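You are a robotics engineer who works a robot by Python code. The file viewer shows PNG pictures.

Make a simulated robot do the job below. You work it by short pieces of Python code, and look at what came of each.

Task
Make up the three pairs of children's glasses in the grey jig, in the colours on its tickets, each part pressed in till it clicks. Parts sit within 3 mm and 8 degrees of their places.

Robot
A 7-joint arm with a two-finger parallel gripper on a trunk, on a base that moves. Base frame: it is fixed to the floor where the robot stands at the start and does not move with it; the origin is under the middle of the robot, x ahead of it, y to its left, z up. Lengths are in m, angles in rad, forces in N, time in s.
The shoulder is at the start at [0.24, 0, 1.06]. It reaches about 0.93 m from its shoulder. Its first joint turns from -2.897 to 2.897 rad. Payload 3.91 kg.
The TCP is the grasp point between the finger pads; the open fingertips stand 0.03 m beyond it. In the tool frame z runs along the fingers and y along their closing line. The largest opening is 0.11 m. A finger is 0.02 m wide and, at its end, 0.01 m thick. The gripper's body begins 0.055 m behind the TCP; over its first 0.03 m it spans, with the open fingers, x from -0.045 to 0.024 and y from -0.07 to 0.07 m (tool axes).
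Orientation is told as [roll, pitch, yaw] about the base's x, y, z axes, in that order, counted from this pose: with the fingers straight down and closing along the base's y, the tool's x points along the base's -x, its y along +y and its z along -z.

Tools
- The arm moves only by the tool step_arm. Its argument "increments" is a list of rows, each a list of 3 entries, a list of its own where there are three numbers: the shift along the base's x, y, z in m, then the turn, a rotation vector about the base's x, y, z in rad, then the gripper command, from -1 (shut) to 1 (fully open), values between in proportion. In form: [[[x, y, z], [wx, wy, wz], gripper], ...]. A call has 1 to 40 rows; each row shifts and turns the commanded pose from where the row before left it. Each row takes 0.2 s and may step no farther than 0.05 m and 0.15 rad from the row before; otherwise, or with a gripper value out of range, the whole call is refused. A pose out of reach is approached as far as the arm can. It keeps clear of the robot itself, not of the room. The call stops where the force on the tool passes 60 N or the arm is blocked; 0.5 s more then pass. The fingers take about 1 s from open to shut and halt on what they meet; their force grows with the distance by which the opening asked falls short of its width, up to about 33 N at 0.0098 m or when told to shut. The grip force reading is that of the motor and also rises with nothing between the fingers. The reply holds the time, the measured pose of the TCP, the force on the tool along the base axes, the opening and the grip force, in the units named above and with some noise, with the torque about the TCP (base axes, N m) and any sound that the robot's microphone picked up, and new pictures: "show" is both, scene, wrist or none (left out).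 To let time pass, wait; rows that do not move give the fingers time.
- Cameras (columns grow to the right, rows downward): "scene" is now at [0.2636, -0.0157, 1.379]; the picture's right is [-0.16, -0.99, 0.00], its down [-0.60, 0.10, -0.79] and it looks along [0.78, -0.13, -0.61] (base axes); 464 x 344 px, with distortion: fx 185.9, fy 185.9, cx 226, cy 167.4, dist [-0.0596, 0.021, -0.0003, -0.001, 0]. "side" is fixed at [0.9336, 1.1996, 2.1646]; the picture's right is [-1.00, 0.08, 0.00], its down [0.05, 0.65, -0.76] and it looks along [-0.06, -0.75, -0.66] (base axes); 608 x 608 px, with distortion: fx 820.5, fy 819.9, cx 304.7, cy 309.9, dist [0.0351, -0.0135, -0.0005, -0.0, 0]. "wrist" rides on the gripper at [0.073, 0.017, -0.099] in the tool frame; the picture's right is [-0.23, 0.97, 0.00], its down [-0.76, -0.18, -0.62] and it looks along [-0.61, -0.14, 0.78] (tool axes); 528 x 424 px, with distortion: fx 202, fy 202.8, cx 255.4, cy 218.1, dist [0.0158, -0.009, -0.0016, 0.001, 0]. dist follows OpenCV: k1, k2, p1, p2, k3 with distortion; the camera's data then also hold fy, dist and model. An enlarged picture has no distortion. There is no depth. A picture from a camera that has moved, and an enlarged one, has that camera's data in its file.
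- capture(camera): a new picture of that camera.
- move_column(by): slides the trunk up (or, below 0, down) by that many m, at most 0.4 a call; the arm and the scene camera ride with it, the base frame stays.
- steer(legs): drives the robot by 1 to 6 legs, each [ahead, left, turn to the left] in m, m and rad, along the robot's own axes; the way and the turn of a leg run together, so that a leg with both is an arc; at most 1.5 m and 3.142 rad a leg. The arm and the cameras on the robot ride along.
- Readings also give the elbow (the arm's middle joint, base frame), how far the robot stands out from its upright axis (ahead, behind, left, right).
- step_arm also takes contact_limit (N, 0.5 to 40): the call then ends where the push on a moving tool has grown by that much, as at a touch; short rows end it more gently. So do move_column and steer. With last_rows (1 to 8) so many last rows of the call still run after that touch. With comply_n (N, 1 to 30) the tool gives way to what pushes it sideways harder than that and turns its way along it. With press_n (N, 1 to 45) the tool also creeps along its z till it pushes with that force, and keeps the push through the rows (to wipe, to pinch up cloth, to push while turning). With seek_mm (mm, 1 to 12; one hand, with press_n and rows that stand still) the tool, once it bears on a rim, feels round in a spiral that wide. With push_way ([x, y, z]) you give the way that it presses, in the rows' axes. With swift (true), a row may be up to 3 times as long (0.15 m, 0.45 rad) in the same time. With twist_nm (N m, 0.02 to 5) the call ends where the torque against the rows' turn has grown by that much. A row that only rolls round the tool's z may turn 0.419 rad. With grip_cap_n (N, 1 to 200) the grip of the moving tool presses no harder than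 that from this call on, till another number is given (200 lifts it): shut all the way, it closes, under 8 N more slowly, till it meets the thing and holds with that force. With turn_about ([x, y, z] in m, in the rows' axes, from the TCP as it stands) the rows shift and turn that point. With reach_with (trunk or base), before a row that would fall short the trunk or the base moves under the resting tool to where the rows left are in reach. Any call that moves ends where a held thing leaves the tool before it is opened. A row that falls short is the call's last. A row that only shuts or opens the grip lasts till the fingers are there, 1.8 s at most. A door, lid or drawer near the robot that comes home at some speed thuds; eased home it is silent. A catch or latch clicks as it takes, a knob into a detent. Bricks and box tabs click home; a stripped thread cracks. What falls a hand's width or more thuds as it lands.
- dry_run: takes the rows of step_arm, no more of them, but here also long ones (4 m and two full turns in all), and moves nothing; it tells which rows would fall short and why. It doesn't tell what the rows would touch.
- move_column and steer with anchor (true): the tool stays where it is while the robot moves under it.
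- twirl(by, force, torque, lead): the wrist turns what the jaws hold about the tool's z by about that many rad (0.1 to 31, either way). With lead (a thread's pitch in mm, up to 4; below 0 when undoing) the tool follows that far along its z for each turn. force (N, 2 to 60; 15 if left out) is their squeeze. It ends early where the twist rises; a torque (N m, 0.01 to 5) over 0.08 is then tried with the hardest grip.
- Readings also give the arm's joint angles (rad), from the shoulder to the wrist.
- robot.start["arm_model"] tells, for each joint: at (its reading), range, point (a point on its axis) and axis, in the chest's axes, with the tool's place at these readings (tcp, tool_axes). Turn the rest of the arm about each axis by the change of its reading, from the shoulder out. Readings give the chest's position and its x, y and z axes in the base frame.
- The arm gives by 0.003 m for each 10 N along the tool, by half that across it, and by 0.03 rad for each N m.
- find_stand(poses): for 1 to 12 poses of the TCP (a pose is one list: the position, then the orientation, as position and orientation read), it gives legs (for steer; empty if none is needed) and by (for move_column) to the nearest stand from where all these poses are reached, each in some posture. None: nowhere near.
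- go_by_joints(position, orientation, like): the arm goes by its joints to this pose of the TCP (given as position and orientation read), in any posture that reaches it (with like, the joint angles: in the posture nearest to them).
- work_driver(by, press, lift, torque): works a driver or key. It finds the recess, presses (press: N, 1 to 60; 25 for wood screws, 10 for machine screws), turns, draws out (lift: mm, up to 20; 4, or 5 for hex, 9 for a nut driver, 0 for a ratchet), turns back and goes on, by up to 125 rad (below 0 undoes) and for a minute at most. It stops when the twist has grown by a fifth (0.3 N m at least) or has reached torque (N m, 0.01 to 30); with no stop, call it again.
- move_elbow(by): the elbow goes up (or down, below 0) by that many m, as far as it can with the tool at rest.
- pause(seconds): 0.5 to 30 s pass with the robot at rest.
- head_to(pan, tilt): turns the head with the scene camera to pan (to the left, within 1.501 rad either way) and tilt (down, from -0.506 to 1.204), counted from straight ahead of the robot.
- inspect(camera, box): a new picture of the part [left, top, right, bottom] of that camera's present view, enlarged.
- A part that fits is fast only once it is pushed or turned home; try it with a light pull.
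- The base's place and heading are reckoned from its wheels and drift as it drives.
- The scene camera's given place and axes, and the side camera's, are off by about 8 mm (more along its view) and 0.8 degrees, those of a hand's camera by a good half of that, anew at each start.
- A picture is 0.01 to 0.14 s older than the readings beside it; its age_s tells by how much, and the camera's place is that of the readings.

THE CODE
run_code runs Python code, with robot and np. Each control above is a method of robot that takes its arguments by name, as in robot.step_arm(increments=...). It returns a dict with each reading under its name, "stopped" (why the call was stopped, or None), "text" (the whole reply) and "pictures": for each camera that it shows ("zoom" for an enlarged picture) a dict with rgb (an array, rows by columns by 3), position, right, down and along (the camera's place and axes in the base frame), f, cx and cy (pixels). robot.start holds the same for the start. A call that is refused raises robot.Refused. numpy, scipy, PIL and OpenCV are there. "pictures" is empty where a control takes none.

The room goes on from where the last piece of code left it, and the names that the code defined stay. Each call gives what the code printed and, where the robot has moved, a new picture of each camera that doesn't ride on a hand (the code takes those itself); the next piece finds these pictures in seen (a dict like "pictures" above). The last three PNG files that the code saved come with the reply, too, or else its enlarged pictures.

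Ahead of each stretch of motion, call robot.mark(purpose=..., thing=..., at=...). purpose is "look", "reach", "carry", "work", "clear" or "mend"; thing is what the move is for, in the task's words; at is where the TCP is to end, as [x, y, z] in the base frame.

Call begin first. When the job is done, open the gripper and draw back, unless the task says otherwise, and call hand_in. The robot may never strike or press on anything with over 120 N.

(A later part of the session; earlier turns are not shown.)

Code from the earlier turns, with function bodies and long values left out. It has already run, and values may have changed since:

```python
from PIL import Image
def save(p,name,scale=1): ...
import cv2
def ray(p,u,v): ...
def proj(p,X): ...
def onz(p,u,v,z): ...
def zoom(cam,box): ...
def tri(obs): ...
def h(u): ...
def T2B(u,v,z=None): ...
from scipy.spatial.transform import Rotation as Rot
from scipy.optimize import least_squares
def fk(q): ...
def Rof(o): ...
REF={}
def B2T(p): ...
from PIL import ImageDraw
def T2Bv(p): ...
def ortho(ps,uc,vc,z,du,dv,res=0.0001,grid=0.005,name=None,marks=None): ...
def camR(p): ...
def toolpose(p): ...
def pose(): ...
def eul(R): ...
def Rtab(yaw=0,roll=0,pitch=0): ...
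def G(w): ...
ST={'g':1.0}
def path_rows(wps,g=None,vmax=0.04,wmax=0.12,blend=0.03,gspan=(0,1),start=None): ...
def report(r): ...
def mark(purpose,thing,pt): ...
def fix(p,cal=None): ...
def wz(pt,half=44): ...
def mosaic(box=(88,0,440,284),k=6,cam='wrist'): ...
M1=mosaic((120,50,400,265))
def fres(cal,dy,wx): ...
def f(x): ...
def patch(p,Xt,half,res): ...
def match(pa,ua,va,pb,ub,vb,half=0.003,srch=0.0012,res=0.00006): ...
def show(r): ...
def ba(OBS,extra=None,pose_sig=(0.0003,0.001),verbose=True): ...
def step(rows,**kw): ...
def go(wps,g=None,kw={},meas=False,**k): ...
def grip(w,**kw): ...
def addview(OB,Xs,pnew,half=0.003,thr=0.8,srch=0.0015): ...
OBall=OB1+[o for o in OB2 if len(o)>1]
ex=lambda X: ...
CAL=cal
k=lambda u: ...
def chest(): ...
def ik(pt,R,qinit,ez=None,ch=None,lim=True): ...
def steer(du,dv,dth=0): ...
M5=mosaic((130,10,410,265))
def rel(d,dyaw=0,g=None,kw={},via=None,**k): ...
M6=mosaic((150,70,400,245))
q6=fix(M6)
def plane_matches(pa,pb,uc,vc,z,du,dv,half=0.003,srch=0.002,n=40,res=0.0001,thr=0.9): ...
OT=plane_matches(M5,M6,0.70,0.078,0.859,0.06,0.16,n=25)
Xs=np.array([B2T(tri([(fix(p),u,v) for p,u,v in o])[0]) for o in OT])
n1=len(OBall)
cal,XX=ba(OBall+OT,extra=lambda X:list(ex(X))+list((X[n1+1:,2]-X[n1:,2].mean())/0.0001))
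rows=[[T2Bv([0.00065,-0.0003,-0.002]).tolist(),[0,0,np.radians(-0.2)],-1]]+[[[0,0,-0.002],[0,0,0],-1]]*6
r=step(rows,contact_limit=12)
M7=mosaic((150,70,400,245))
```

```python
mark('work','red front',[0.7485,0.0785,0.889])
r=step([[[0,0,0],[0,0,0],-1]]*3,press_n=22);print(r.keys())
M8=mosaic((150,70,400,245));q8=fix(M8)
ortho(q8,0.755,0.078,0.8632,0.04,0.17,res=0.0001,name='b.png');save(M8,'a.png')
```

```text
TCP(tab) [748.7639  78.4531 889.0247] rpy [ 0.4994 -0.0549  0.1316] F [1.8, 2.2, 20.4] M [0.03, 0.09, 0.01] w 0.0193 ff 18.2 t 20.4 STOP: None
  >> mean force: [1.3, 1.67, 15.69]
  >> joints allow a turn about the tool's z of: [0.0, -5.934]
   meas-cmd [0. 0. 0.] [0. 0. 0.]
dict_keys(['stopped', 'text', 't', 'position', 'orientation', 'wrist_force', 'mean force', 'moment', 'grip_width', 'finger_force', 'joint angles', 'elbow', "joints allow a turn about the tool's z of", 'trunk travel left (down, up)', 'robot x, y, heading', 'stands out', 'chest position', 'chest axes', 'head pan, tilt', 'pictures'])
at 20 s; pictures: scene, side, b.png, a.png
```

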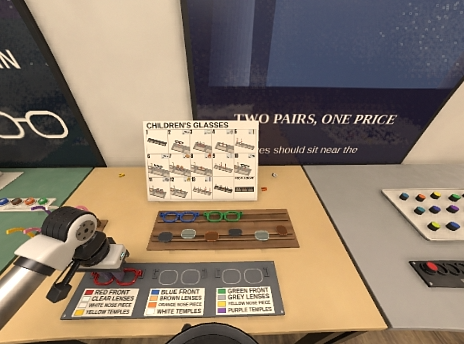

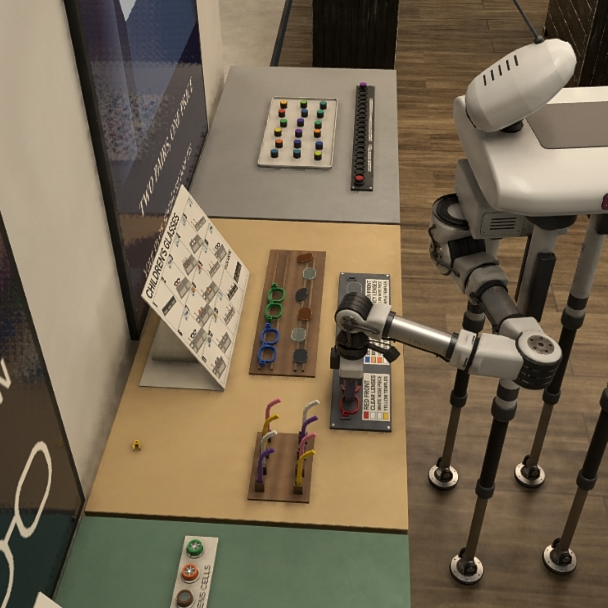

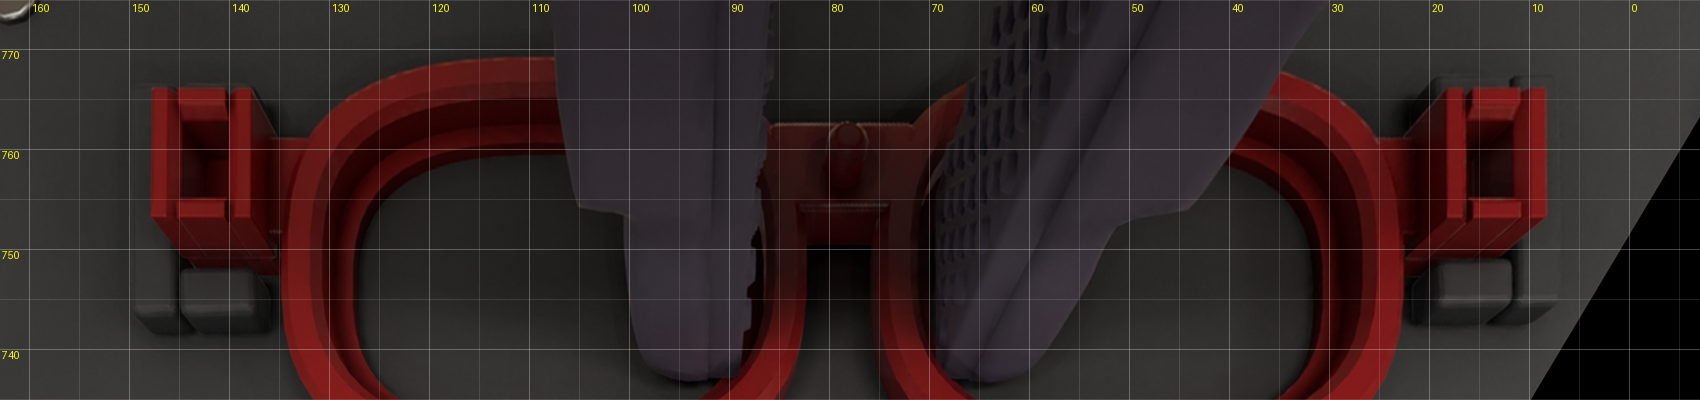

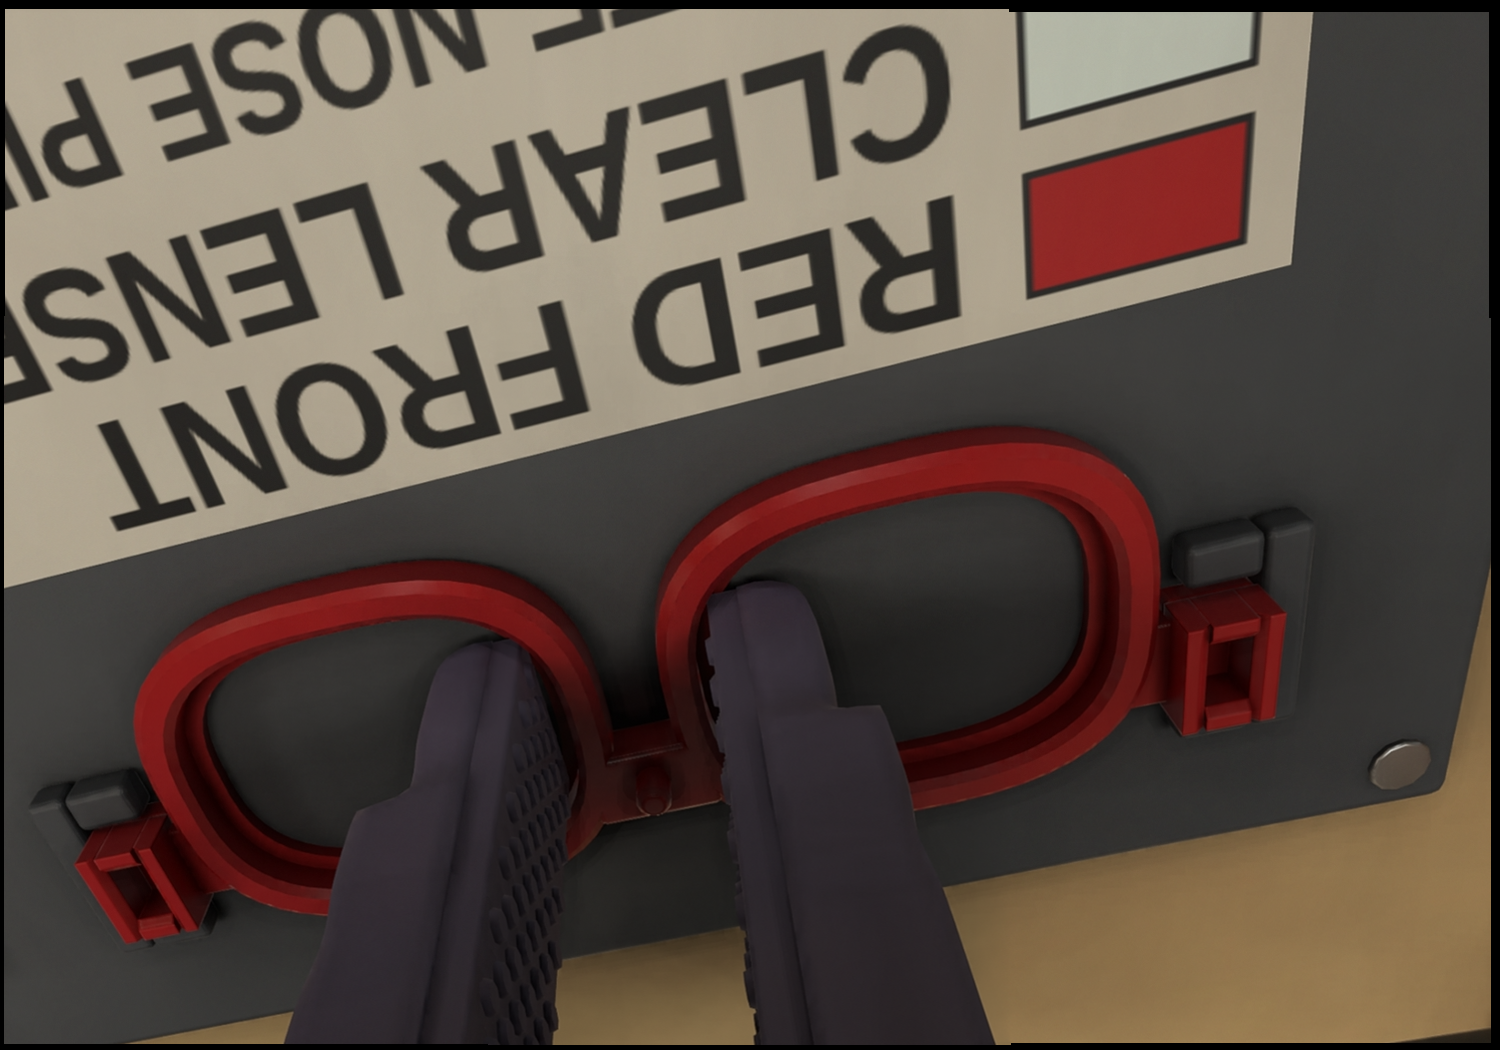

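```python
mark('work','red front',[0.7485,0.0785,0.8915])
r=step([[[0,0,0.003],[0,0,0],-1]]*2)
```

```text
TCP(tab) [748.758   78.5287 888.9909] rpy [ 0.4383 -0.0148  0.1073] F [0.3, 1.7, 7.9] M [0.1, -0.07, -0.02] w 0.0193 ff 18.4 t 21.0 STOP: None
  >> joints allow a turn about the tool's z of: [0.0, -5.934]
   meas-cmd [-0.0059  0.0757 -6.0338] [-0.0611  0.04   -0.0243]
at 21 s; pictures: scene, side
```

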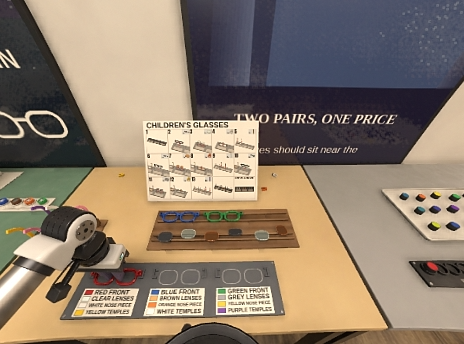

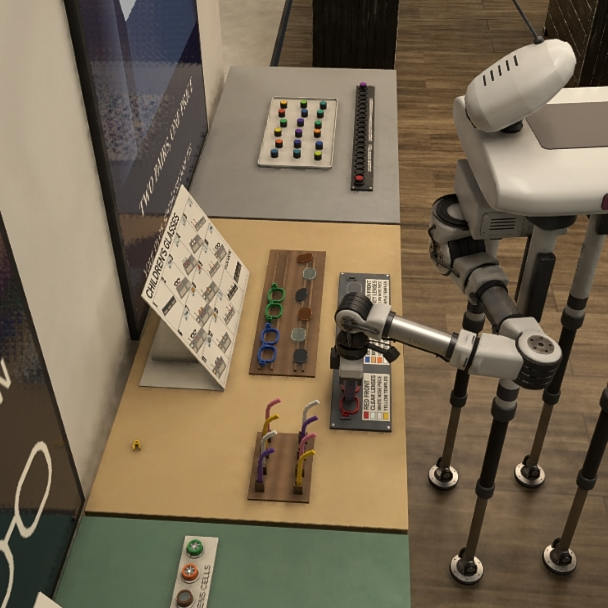

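```python
r=step([[[0,0,0.003],[0,0,0],-1]]*2)
za=wz([0.756,0.14,0.865]);save(za,'a.png',2)
```

```text
TCP(tab) [748.9231  76.65   892.6004] rpy [ 0.0771 -0.0183  0.0551] F [-0.8, -0.7, 0.4] M [0.03, -0.01, 0.0] w 0.0193 ff 17.9 t 21.7 STOP: None
  >> joints allow a turn about the tool's z of: [0.0, -5.934]
   meas-cmd [ 0.1592 -1.803  -8.4243] [-0.4224  0.0359 -0.0767]
at 22 s; pictures: scene, side, a.png
```

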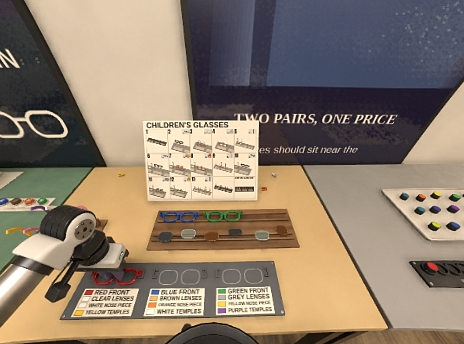

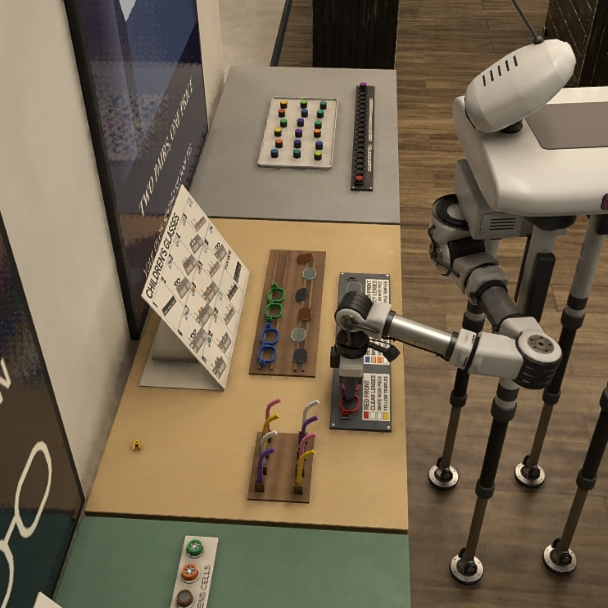

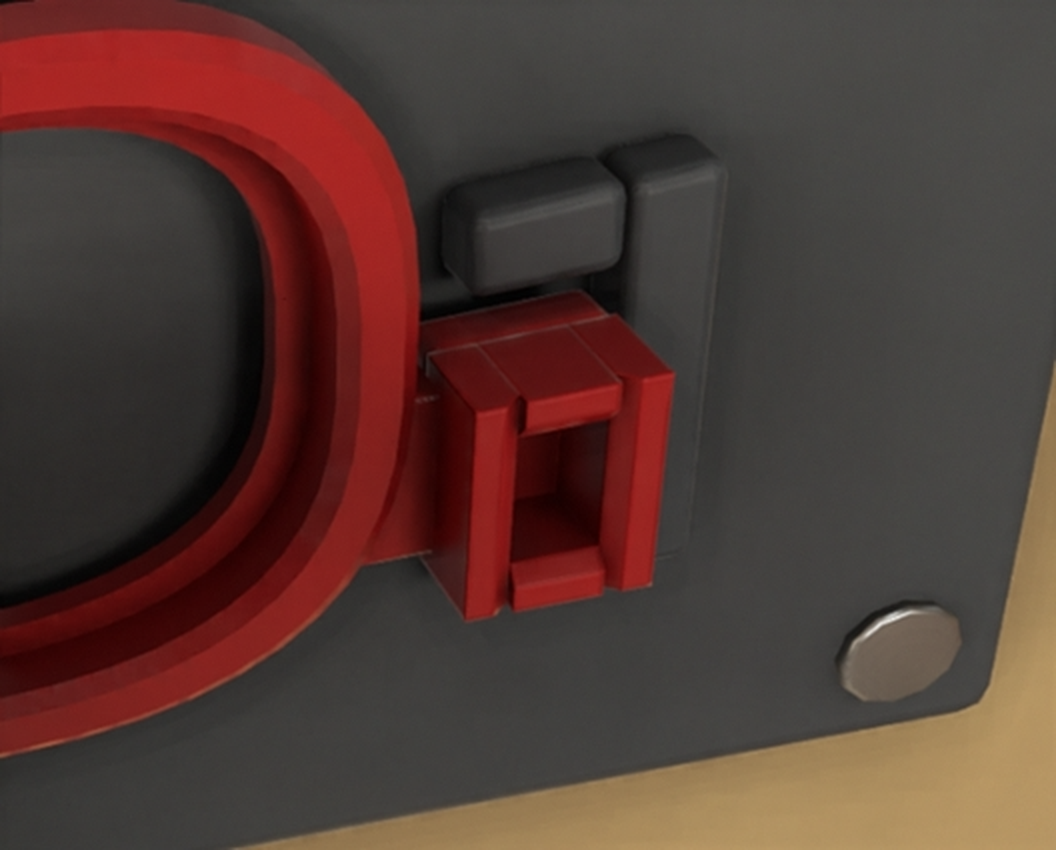

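```python
mark('carry','red front',[0.7487,0.0782,0.890])
ST['cmd']=pose()
rows=[[T2Bv([0,0.0008,-0.002]).tolist(),[0,0,np.radians(0.3)],-1],[[0,0,-0.0015],[0,0,0],-1],[[0,0,0],[0,0,0],-1]]
r=step(rows)
mark('clear','red front',[0.7487,0.0782,0.890])
r=grip(0.03)
M9=mosaic((150,70,400,245));q9=fix(M9)
ortho(q9,0.755,0.078,0.8632,0.04,0.17,res=0.0001,name='b.png');
```

```text
TCP(tab) [747.9481  77.3481 889.315 ] rpy [0.2543 0.0079 0.5644] F [0.6, -0.3, 0.4] M [0.06, 0.0, -0.02] w 0.0193 ff 18.1 t 22.4 STOP: None
  >> joints allow a turn about the tool's z of: [0.0, -5.934]
   meas-cmd [-0.975  -0.1019  0.2146] [0.177  0.0276 0.2094]
TCP(tab) [747.9517  77.2717 889.4034] rpy [0.2684 0.0138 0.5629] F [0.5, 0.3, -0.1] M [-0.01, 0.0, 0.02] w 0.03 ff 0.0 t 23.2 STOP: None
  >> mean force: [-0.13, 0.21, 0.07]
  >> joints allow a turn about the tool's z of: [0.0, -5.934]
   meas-cmd [-0.9715 -0.1783  0.303 ] [0.1911 0.0336 0.2079]
at 23 s; pictures: scene, side, b.png
```

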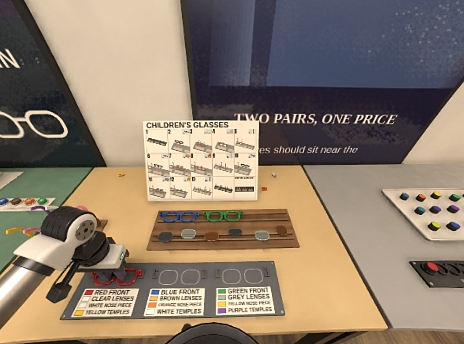

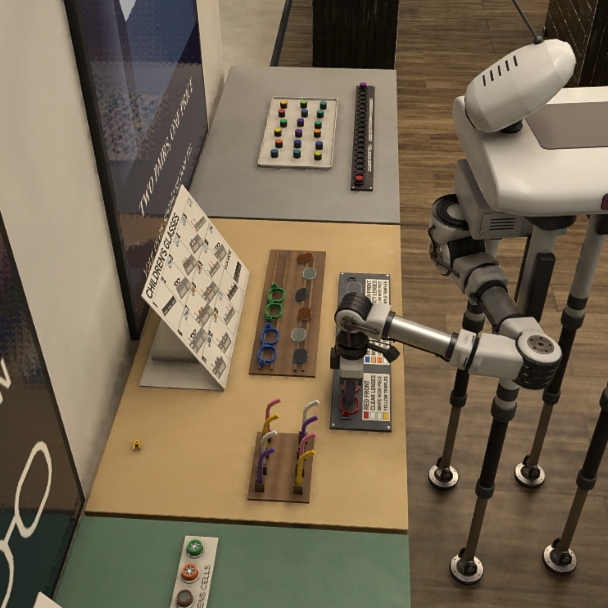

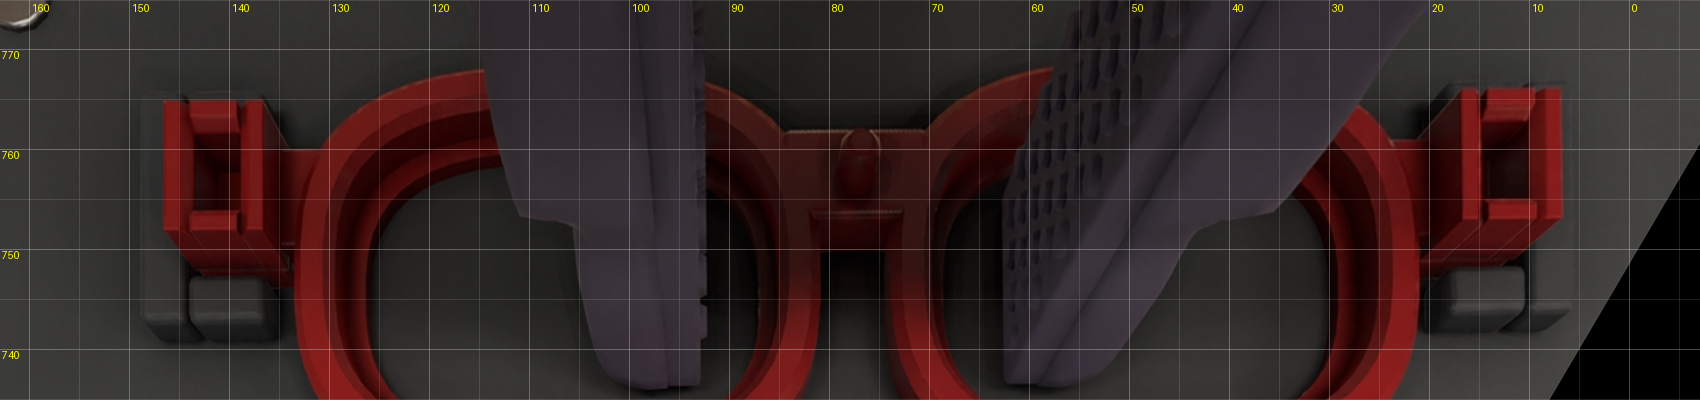

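```python
from scipy.ndimage import map_coordinates,gaussian_filter1d
def sup(a,b,n,N=120):
    """outline: long half axis a along v, b along u"""
    t=np.linspace(0,2*np.pi,N,endpoint=False);c,s=np.cos(t),np.sin(t)
    r=(np.abs(c/b)**n+np.abs(s/a)**n)**(-1/n);return np.stack([r*c,r*s,0*r],1)
def place(M,x): return M@Rot.from_euler('xyz',x[3:6]).as_matrix().T+x[:3]
def edgefit(qs,model,x0,free,wins=(8,5,3,3),prior=None,masks=None,mode='grad',verbose=True):
    """model(x)-> (points, tangents) in table frame; edges found along picture normals"""
    x=np.array(x0,float);free=np.array(free)
    ims=[cv2.GaussianBlur(q['rgb'].astype(np.float32),(0,0),0.8) for q in qs]
    for w_ in wins:
        P,Tn=model(x);D=[]
        for k,(q,im) in enumerate(zip(qs,ims)):
            uv=proj(q,T2Bv(P));t=proj(q,T2Bv(P+Tn*1e-4))-uv;t/=np.linalg.norm(t,axis=1)[:,None];nn=np.stack([t[:,1],-t[:,0]],1)
            s_=np.arange(-w_-1,w_+1.01,0.25);pr=0
            for o in (-2,0,2):
                S=uv[:,None]+nn[:,None]*s_[None,:,None]+o*t[:,None]
                pr=pr+np.stack([map_coordinates(im[...,c],[S[...,1],S[...,0]],order=1,mode='nearest') for c in range(3)],-1)/3
            g=np.linalg.norm(pr[:,8:]-pr[:,:-8],axis=-1);sc=s_[4:-4];j=g.argmax(1);gm=g.max(1)
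            ok=(gm>5)&(j>0)&(j<g.shape[1]-1)&(uv[:,0]>20)&(uv[:,1]>20)&(uv[:,0]<im.shape[1]-20)&(uv[:,1]<im.shape[0]-20)
            if masks is not None: ok&=masks(q,P,x)
            D.append((q,ok,uv+nn*sc[j][:,None],nn))
        def f(y):
            xx=x.copy();xx[free]=y;P,_=model(xx)
            o=[(((proj(q,T2Bv(P))-e)*nn).sum(1))[ok] for q,ok,e,nn in D]
            return np.concatenate(o+([np.array(prior(xx))] if prior else []))
        s=least_squares(f,x[free],loss='cauchy',f_scale=0.8,x_scale=1e-3);x[free]=s.x
    if verbose: print('edges',[int(d[1].sum()) for d in D],'med',round(float(np.median(np.abs(s.fun))),2),'x',x[:3]*1000,np.degrees(x[3:6]),x[6:])
    return x
def closed(P): 
    T=np.roll(P,-1,0)-np.roll(P,1,0);return P,T/np.linalg.norm(T,axis=1)[:,None]
def lensmodel(x): return closed(place(sup(*(x[6:9] if len(x)>6 else LENS)),x))
def overlay(q,curves,name,pad=60,scale=1.5,box=None):
    uvs=[proj(q,T2Bv(np.atleast_2d(c))) for c in curves];A=np.vstack(uvs);Hh,Ww=q['rgb'].shape[:2]
    x0,y0=np.maximum(A.min(0)-pad,0).astype(int);x1,y1=np.minimum(A.max(0)+pad,[Ww,Hh]).astype(int)
    if box: x0,y0,x1,y1=box
    scale=min(scale,1700/(x1-x0),1400/(y1-y0))
    I=Image.fromarray(q['rgb'][y0:y1,x0:x1]).resize((int((x1-x0)*scale),int((y1-y0)*scale)),Image.LANCZOS);d=ImageDraw.Draw(I)
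    for uv in uvs:
        for u,v in (uv-[x0,y0]+.5)*scale-.5: d.ellipse([u-1,v-1,u+1,v+1],fill=(0,255,255))
    I.save(name);return x0,y0,scale
q1=fix(M1)
c=B2T(onz(q1,816,332,0.868))
x=edgefit([q1],lensmodel,[*c,0,0,0,0.0217,0.0165,3.0],[0,1,5,6,7,8],wins=(10,6,3,3))
overlay(q1,[lensmodel(x)[0]],'a.png',scale=3)
qs=REF['rackB'];xs=edgefit([qs],lensmodel,[0.8617,-0.078,0.873,0,0,0,0.0218,0.0166,3.0],[0,1,5,6,7,8],wins=(3,2,2));overlay(qs,[lensmodel(xs)[0]],'b.png',scale=5,pad=20)
```

```text
edges [120] med 0.02 x [ 868.9005 -333.8653  868.    ] [ 0.      0.     -1.0893] [0.0221 0.0166 2.7337]
code37:6: RuntimeWarning: divide by zero encountered in power
  r=(np.abs(c/b)**n+np.abs(s/a)**n)**(-1/n);return np.stack([r*c,r*s,0*r],1)
code37:6: RuntimeWarning: invalid value encountered in multiply
  r=(np.abs(c/b)**n+np.abs(s/a)**n)**(-1/n);return np.stack([r*c,r*s,0*r],1)
code37:7: RuntimeWarning: invalid value encountered in matmul
  def place(M,x): return M@Rot.from_euler('xyz',x[3:6]).as_matrix().T+x[:3]
edges [120] med 0.02 x [861.775  -77.9507 873.    ] [ 0.      0.     -1.5689] [0.0218 0.0163 2.746 ]
at 23 s; pictures: a.png, b.png
```

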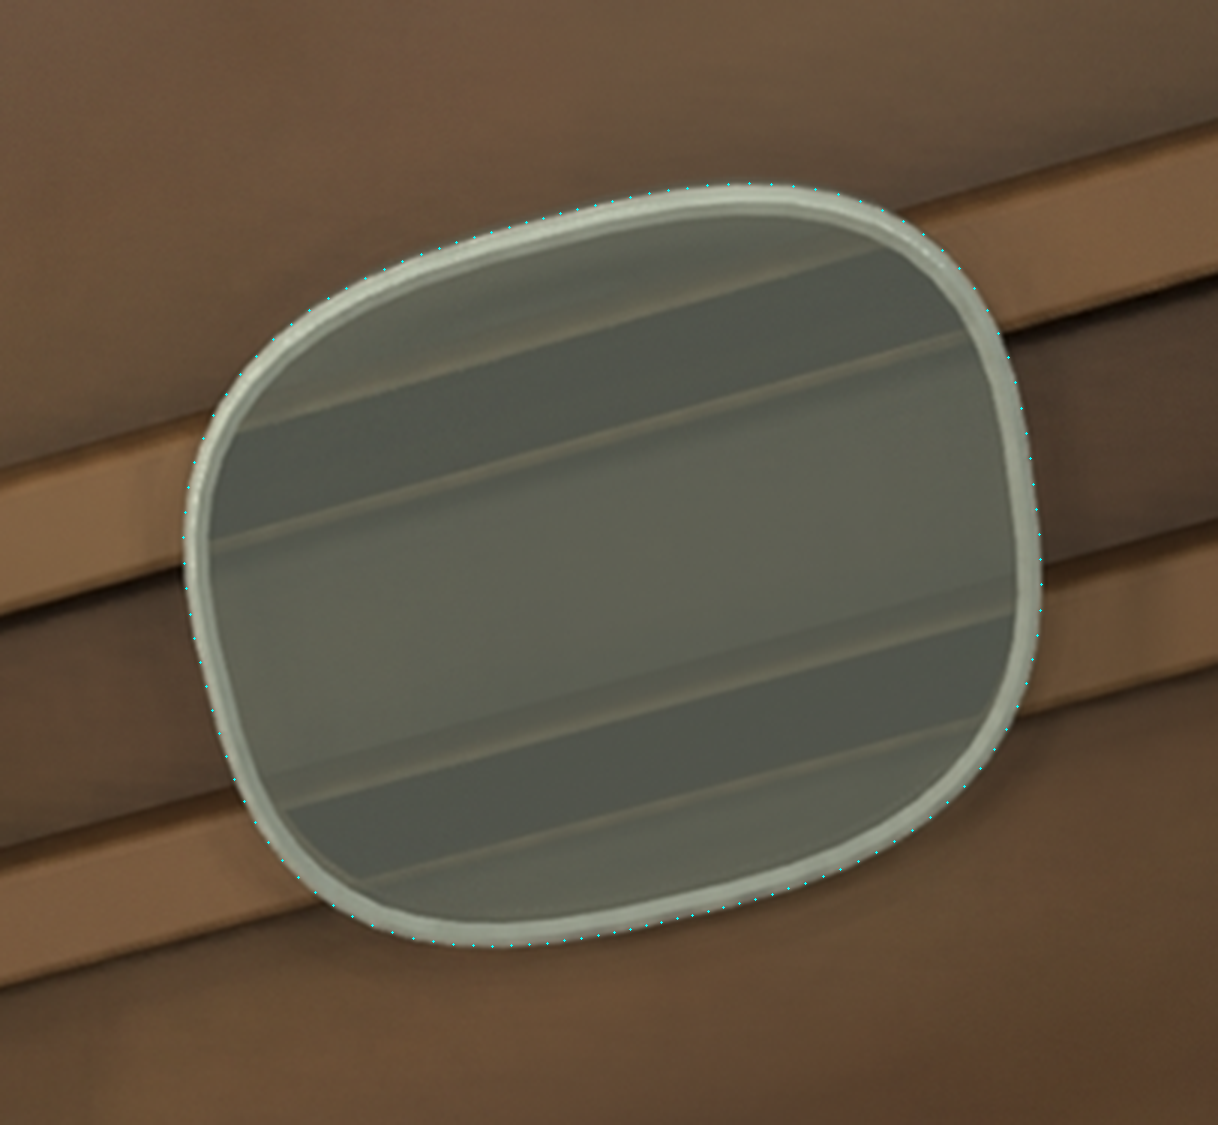

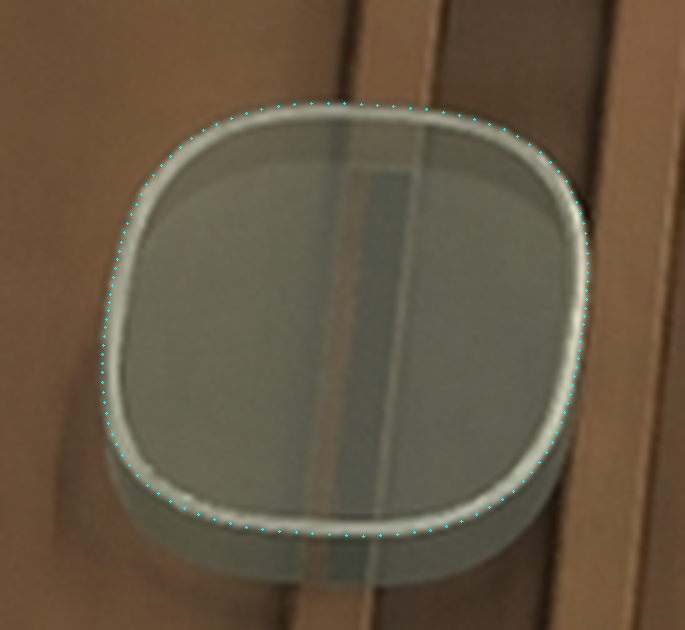

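```python
LENS=(0.022,0.0165,2.74)
D=np.radians
ST['cmd']=pose();p=B2T(ST['cmd'][0])
mark('reach','clear lens',[0.8753,-0.0971,0.8965])
rows=path_rows([(T2Bv(p+[0,0,0.035]),None),(T2Bv([0.865,-0.08,0.935]),Rtab(D(85))),(T2Bv([0.8753,-0.0971,0.917]),Rtab(D(89)))],G(0.044),start=ST['cmd'],gspan=(0.25,1),blend=0.015)
print(len(rows),robot.dry_run(increments=rows)['text'])
r=step(rows);print(r['joint angles'],r['elbow'])
L1=mosaic((150,70,400,245));save(L1,'a.png')
```

```text
16 every row is in reach
TCP(tab) [876.3397 -94.2496 916.3213] rpy [ 0.0294 -0.1019 88.7485] F [0.3, -0.6, -0.5] M [0.0, 0.01, -0.01] w 0.0438 ff 0.0 t 26.9 STOP: None
  >> joints allow a turn about the tool's z of: [2.269, -2.793]
   meas-cmd [ 1.0397  2.8504 -0.6787] [ 0.1025  0.0274 -0.2514]
[-1.288, 1.763, 1.477, 2.258, 1.363, 1.522, 0.773] [0.6214, 0.0573, 1.1315]
at 27 s; pictures: scene, side, a.png
```

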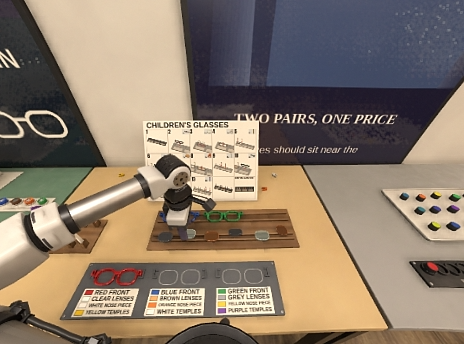

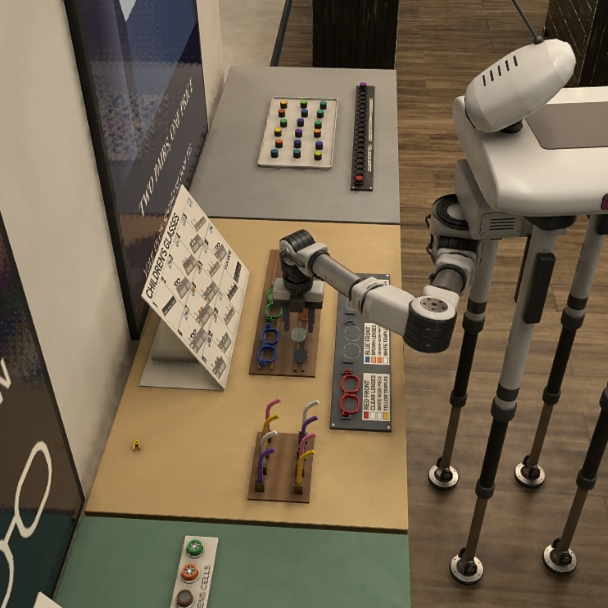

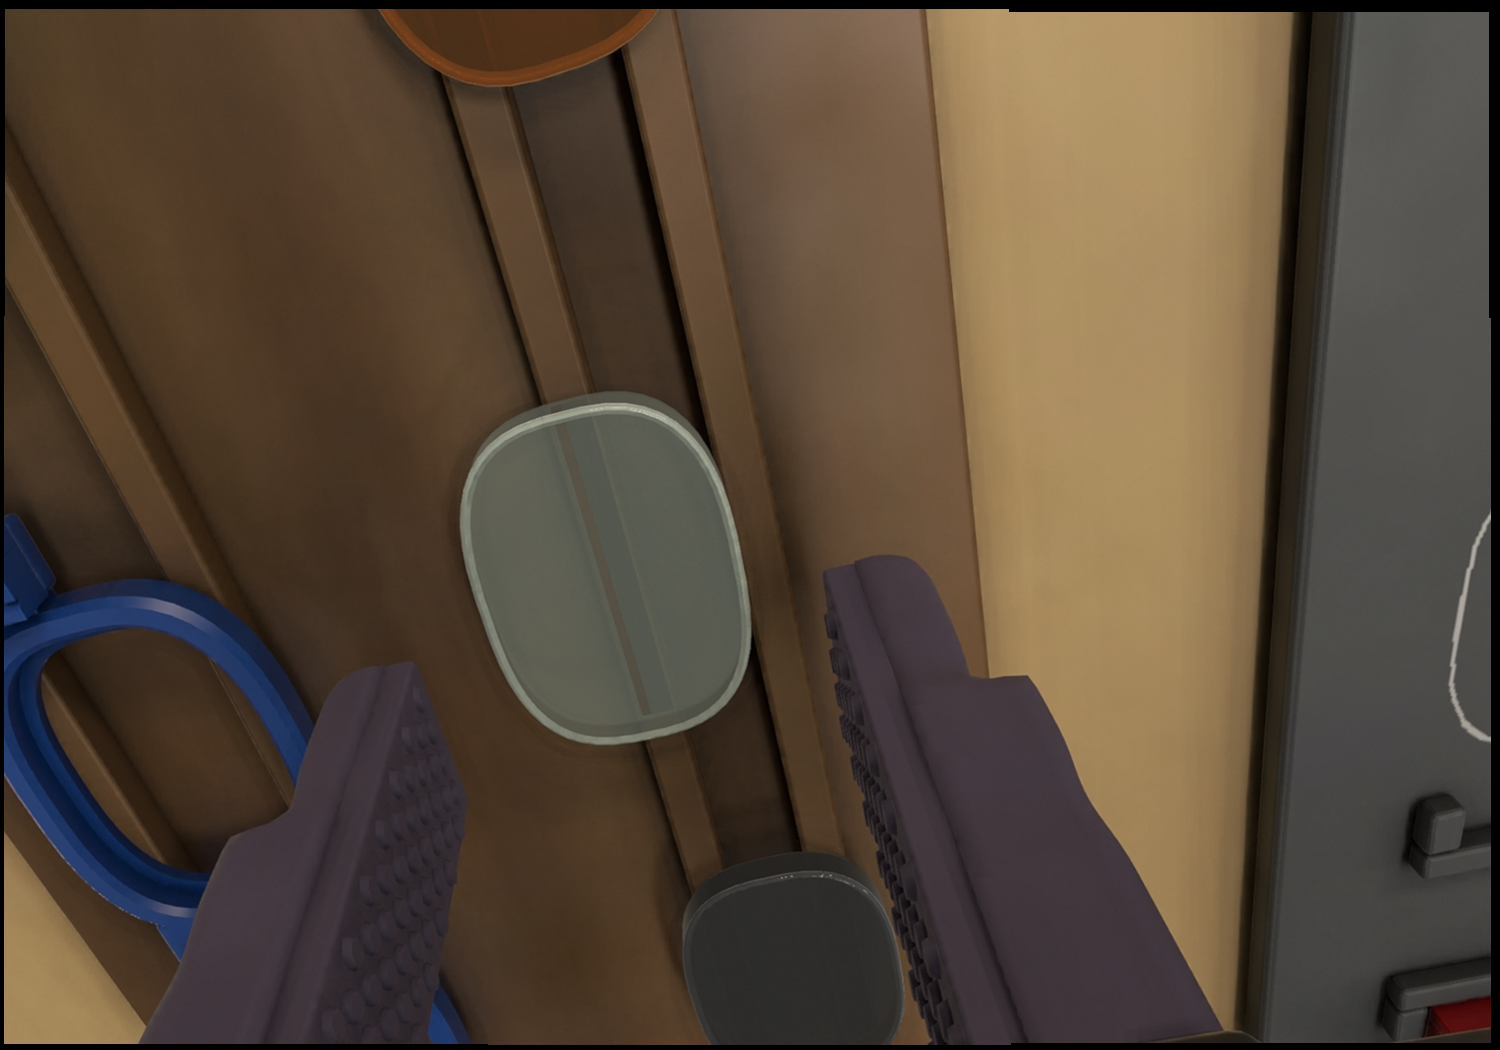

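```python
def fitlens(p,uv,z,yaw=0,free=(0,1,2,5),name='a.png',wins=(14,8,4,3),masks=None,rp=(0,0)):
    q=fix(p);c=B2T(onz(q,*uv,z)) if len(uv)==2 else np.array(uv)
    x=edgefit([q],lensmodel,[*c,*rp,yaw],list(free),wins=wins,masks=masks)
    if name: overlay(q,[lensmodel(x)[0]],name,scale=2.5)
    print('lens-TCP',(x[:3]-B2T(q['tool'][0]))*1000);return x
x=fitlens(L1,(604,577),0.869,D(-1))
x6=fitlens(L1,x[:3],0,x[5],free=range(6),wins=(3,3),name=None)
```

```text
edges [120] med 0.51 x [878.1416 -98.9746 867.5982] [ 0.      0.     -0.9167] []
lens-TCP [  1.8019  -4.7251 -48.7231]
edges [120] med 0.03 x [878.071  -99.1595 868.1299] [-1.0806 -0.0888 -1.1343] []
lens-TCP [  1.7313  -4.91   -48.1914]
at 27 s; pictures: a.png
```

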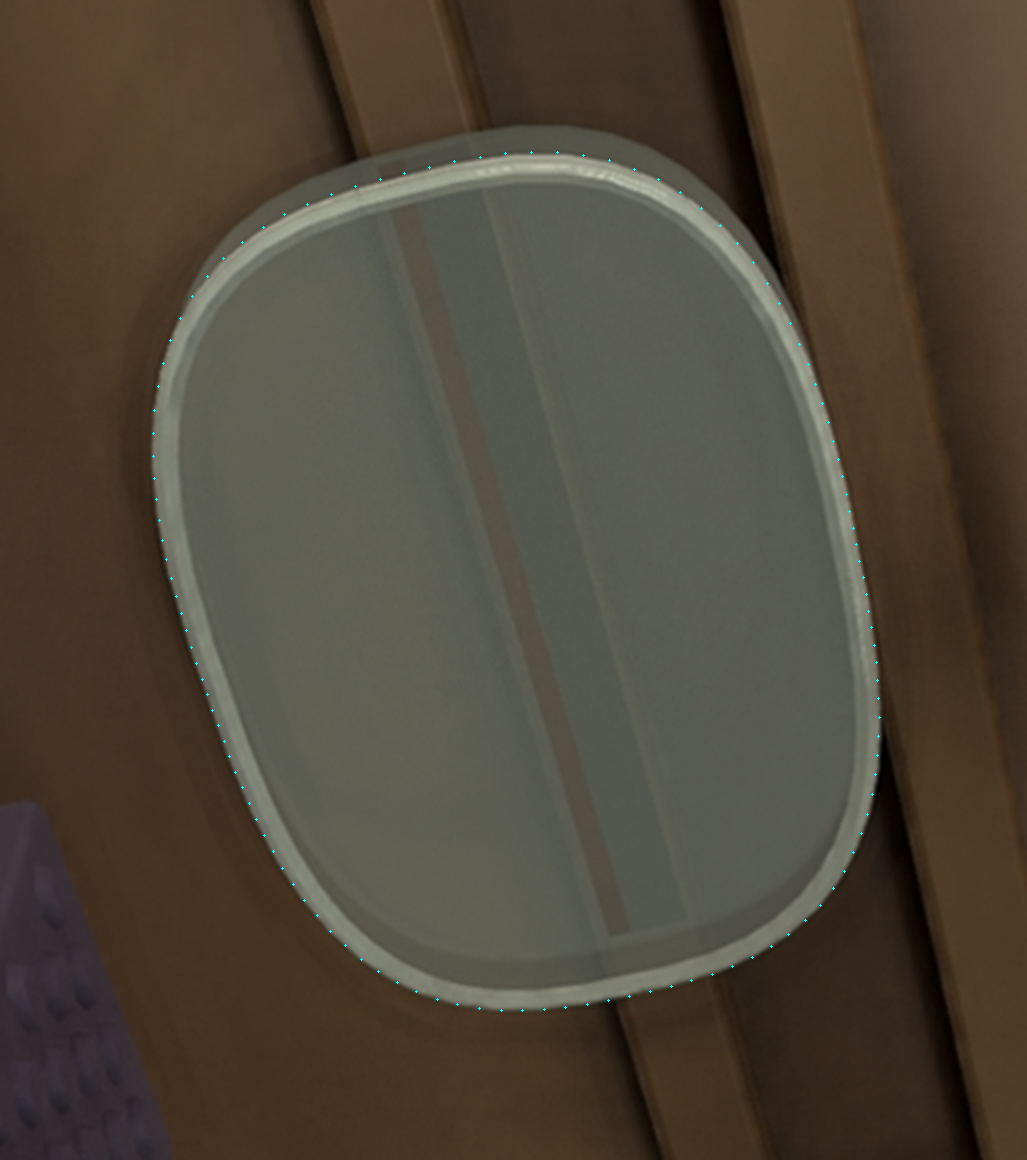

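```python
def linefit(p,a,b,w=5):
    im=cv2.GaussianBlur(p['rgb'].astype(np.float32),(0,0),0.8);a=np.array(a,float);b=np.array(b,float)
    for w_ in (w,2):
        t=(b-a)/np.linalg.norm(b-a);n=np.array([t[1],-t[0]]);uv=np.linspace(a,b,80);s_=np.arange(-w_-1,w_+1.01,0.25)
        S=uv[:,None]+n*s_[None,:,None];pr=np.stack([map_coordinates(im[...,c],[S[...,1],S[...,0]],order=1) for c in range(3)],-1)
        g=np.linalg.norm(pr[:,8:]-pr[:,:-8],axis=-1)**4;e=(g*s_[4:-4]).sum(1)/g.sum(1);tt=np.linspace(0,1,80)
        s=least_squares(lambda y:y[0]*(1-tt)+y[1]*tt-e,[0,0],loss='cauchy',f_scale=0.4);a=a+n*s.x[0];b=b+n*s.x[1]
    return a,b,float(np.median(np.abs(s.fun)))
LN=[(M5,(200,816),(1290,539),1),(M5,(20,213),(580,25),1),(M5,(15,497),(178,808),0),(M5,(1302,525),(1322,30),0),(M5,(1455,990),(1586,40),0),(M5,(20,1292),(215,1255),1),
(M1,(100,259),(850,24),1),(M1,(85,275),(435,935),0),(M1,(680,938),(990,873),1),(M1,(1210,828),(1660,737),1),
(L1,(924,20),(988,660),1),(L1,(1312,20),(1255,1010),1),(L1,(12,843),(135,1010),1)]
LF=[]
for p,a,b,k_ in LN:
    a2,b2,m=linefit(p,a,b);LF.append((p,a2,b2,k_));print(a2-a,b2-b,m)
def lres(cal,yaws,LF=LF):
    o=[]
    for p,a,b,k_ in LF:
        q=fix(p,cal);n=np.cross(ray(q,*a),ray(q,*b));y=yaws[[i for i,m in enumerate((M5,M1,L1)) if m is p][0]]
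        d=T2Bv([np.cos(y),np.sin(y),0] if k_==0 else [-np.sin(y),np.cos(y),0]);o.append(n@d*1212)
    return np.array(o)
for sel in ([M5],[M1],[L1],[M5,M1,L1]):
    L_=[l for l in LF if any(l[0] is m for m in sel)]
    s=least_squares(lambda y:np.r_[lres(np.r_[CAL[:3],y[:2],CAL[5]],y[2:],L_),y*5],np.r_[CAL[3:5],0.008,0.008,0.008],x_scale=1e-3);print(s.x*1000,s.fun[:len(L_)])
```

```text
[-0.2716 -1.0686] [-0.2644 -1.0404] 0.04979352744278086
[-0.3914 -1.1659] [-0.4881 -1.454 ] 0.039275456927109965
[-1.3955  0.7314] [-1.2722  0.6668] 0.03886075297597391
[-0.7091 -0.0287] [-0.3501 -0.0141] 0.04637754817420753
[-0.9803 -0.1352] [-0.8245 -0.1137] 0.06200763138855045
[0.3815 2.0104] [-0.0025 -0.0132] 0.04895849542499209
[-1.3404 -4.2786] [-1.0378 -3.312 ] 0.07595982064915174
[-2.3352  1.2384] [ 0.1647 -0.0873] 0.10402797918899119
[0.1482 0.7068] [0.2897 1.3811] 0.06743372348032425
[0.1716 0.8496] [-0.0899 -0.4447] 0.07845217209305136
[ 2.5592 -0.2549] [-0.5178  0.0515] 0.05363117632253613
[-1.9351 -0.1111] [-4.317  -0.2496] 0.6628722429537586
[ 0.5111 -0.3764] [-0.5475  0.4033] 0.06313807874794045
[-5.4439  0.6598  6.9192  0.      0.    ] [-0.0247  0.1094 -0.1113 -0.0875  0.0767  0.1294]
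[-7.0992  0.3824  0.      5.5595  0.    ] [-0.0001 -0.      0.3764 -0.3335]
[ 0.3306 11.8176 -0.      0.      6.4645] [-1.2498  0.7395  0.8827]
[-6.306   3.3044  6.531   6.181   9.1301] [ 0.1502  0.3181  0.2605  0.0625  0.5796  0.1096 -0.36    0.4584  0.3491 -0.3645 -1.8061  1.4455 -0.4941]
at 27 s; pictures: none, as the robot has not moved
```

```python
L_=[l for l in LF if l[0] is not L1]
def f(x): return np.r_[fres(x[:6],x[6],x[7])/1.5,lres(x[:6],[x[8],x[9],0],L_)/0.5,x[:3]/0.006,x[3:6]/0.007,x[6]/0.001,x[7]/0.0005]
s=least_squares(f,np.r_[CAL,0.0007,0,0.007,0.006],x_scale=1e-3);print(s.x*1000,s.fun[:24]);CAL=s.x[:6].copy()
x=fitlens(L1,(604,577),0.869,D(-1),name=None)
x6=fitlens(L1,x[:3],0,x[5],free=range(6),wins=(3,3),name=None)
x6=fitlens(M1,(816,332),0.869,D(-1),free=range(6),name=None)
ortho(fix(M9),0.755,0.077,0.8695,0.05,0.15,res=0.00009,name='a.png');
ortho(fix(M5),0.745,0.078,0.858,0.07,0.17,res=0.0001,name='b.png');
```

```text
[-6.7503 -2.3553  7.8847 -6.2477  0.7096  1.7535  0.6902 -0.2412  8.8948  7.8047] [ 0.2122  0.1927  0.1239  0.617  -0.3293 -0.684   0.3113  0.6539 -0.1205 -0.7209 -0.3831 -1.1316  0.194   1.0748 -0.1914  0.3877 -0.1728 -0.2206  0.0715
  0.1482 -0.2038 -0.0009  0.9555 -0.4391]
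edges [120] med 0.24 x [878.0887 -98.8804 867.8569] [ 0.      0.     -0.8592] []
lens-TCP [  1.749   -4.6308 -48.4643]
edges [120] med 0.05 x [878.0644 -98.9616 868.0852] [-0.3933  0.1068 -1.0084] []
lens-TCP [  1.7247  -4.7121 -48.2361]
edges [120] med 0.02 x [ 869.808  -333.5553  868.5609] [-0.1088 -0.3242 -1.0559] []
lens-TCP [ -30.7374    8.1331 -122.3234]
at 27 s; pictures: a.png, b.png
```

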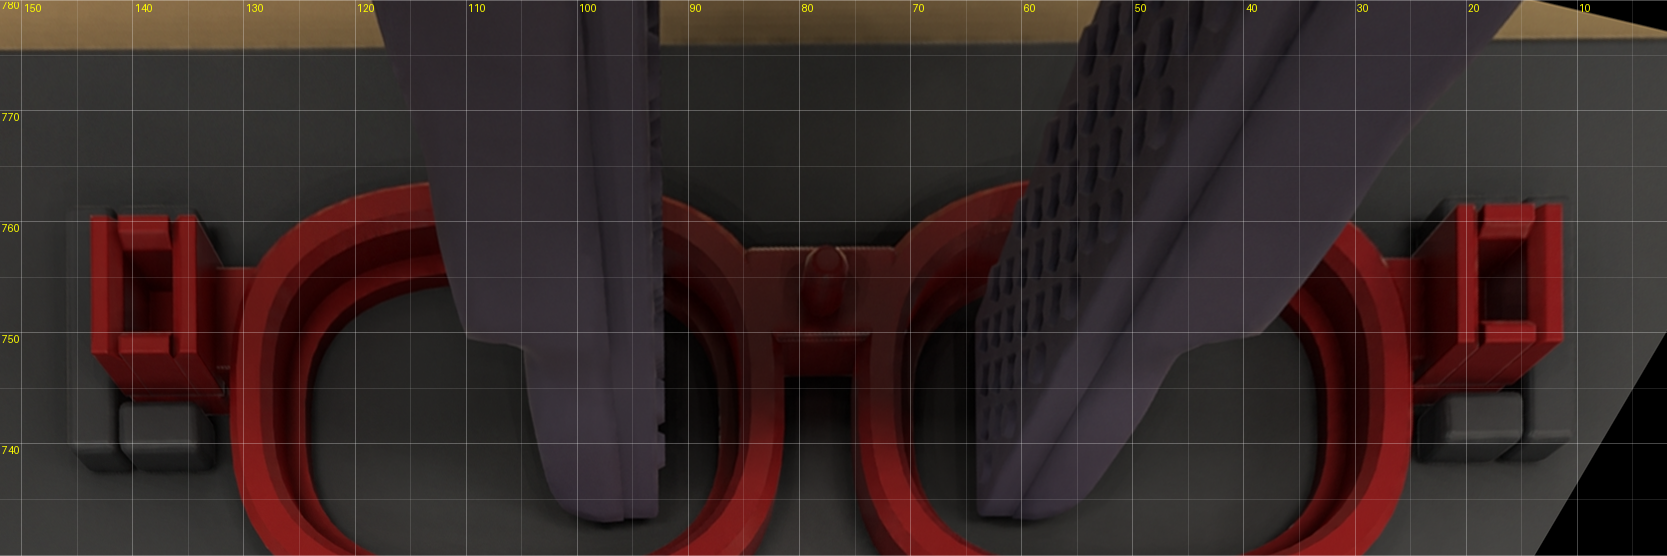

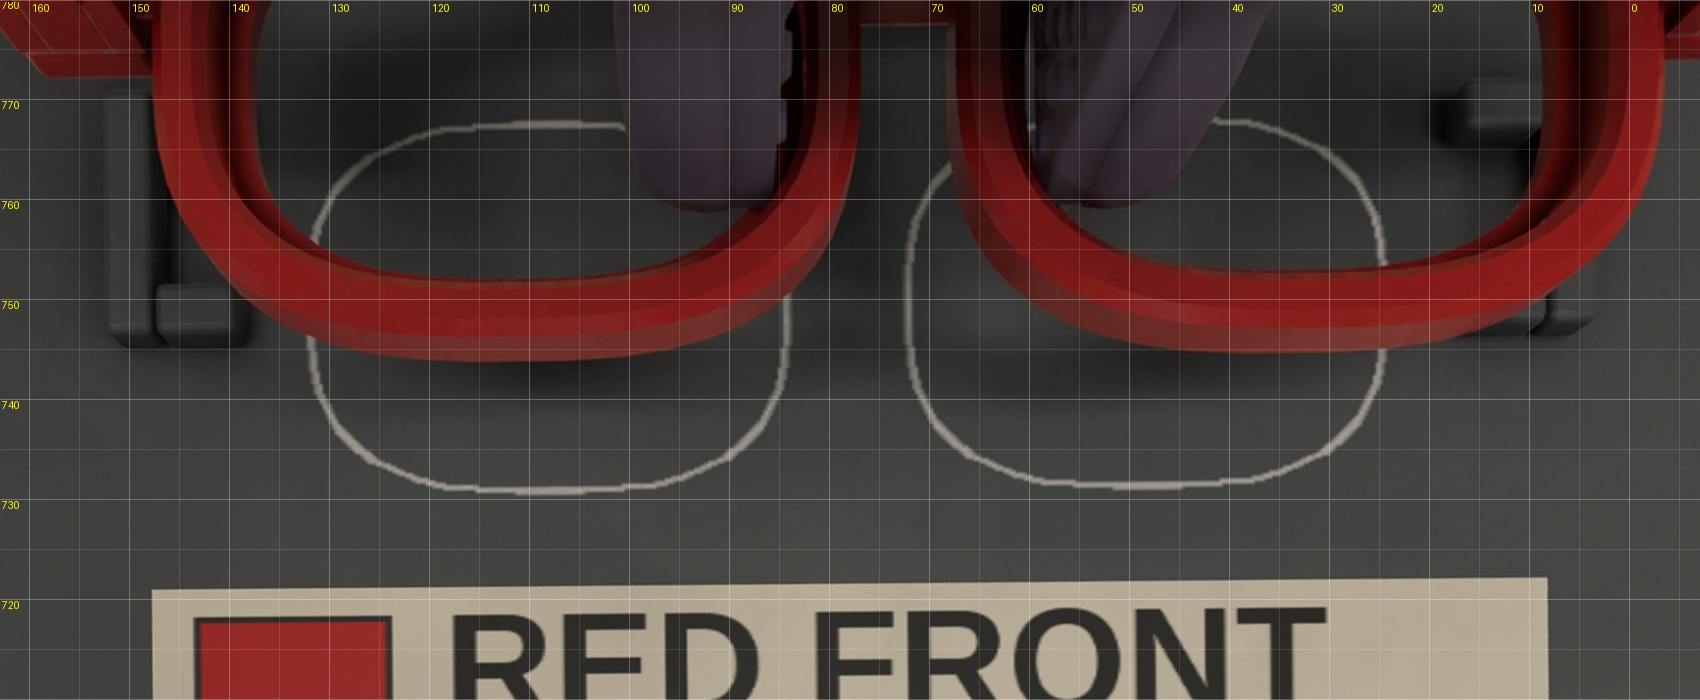

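```python
mark('reach','clear lens',[0.8777,-0.0989,0.8956])
r=rel([0.0013,-0.00467,-0.0207],0.3,g=G(0.04),vmax=0.012)
L2=mosaic((180,120,340,225))
t,R=pose();x=fitlens(L2,B2T(t)+[0,0,-0.0274],0,D(-1))
```

```text
TCP(tab) [ 877.8771 -101.5911  896.0161] rpy [ 0.0204 -0.0174 89.2689] F [0.8, 0.3, -0.7] M [-0.02, 0.0, -0.02] w 0.0398 ff 0.1 t 28.0 STOP: None
  >> joints allow a turn about the tool's z of: [2.269, -3.84]
   meas-cmd [ 1.2771  0.1789 -0.2839] [ 0.0176  0.0202 -0.0311]
edges [108] med 0.23 x [ 878.1816 -100.7453  868.1246] [ 0.      0.     -0.8631] []
lens-TCP [  0.3045   0.8458 -27.8914]
at 28 s; pictures: scene, side, a.png
```

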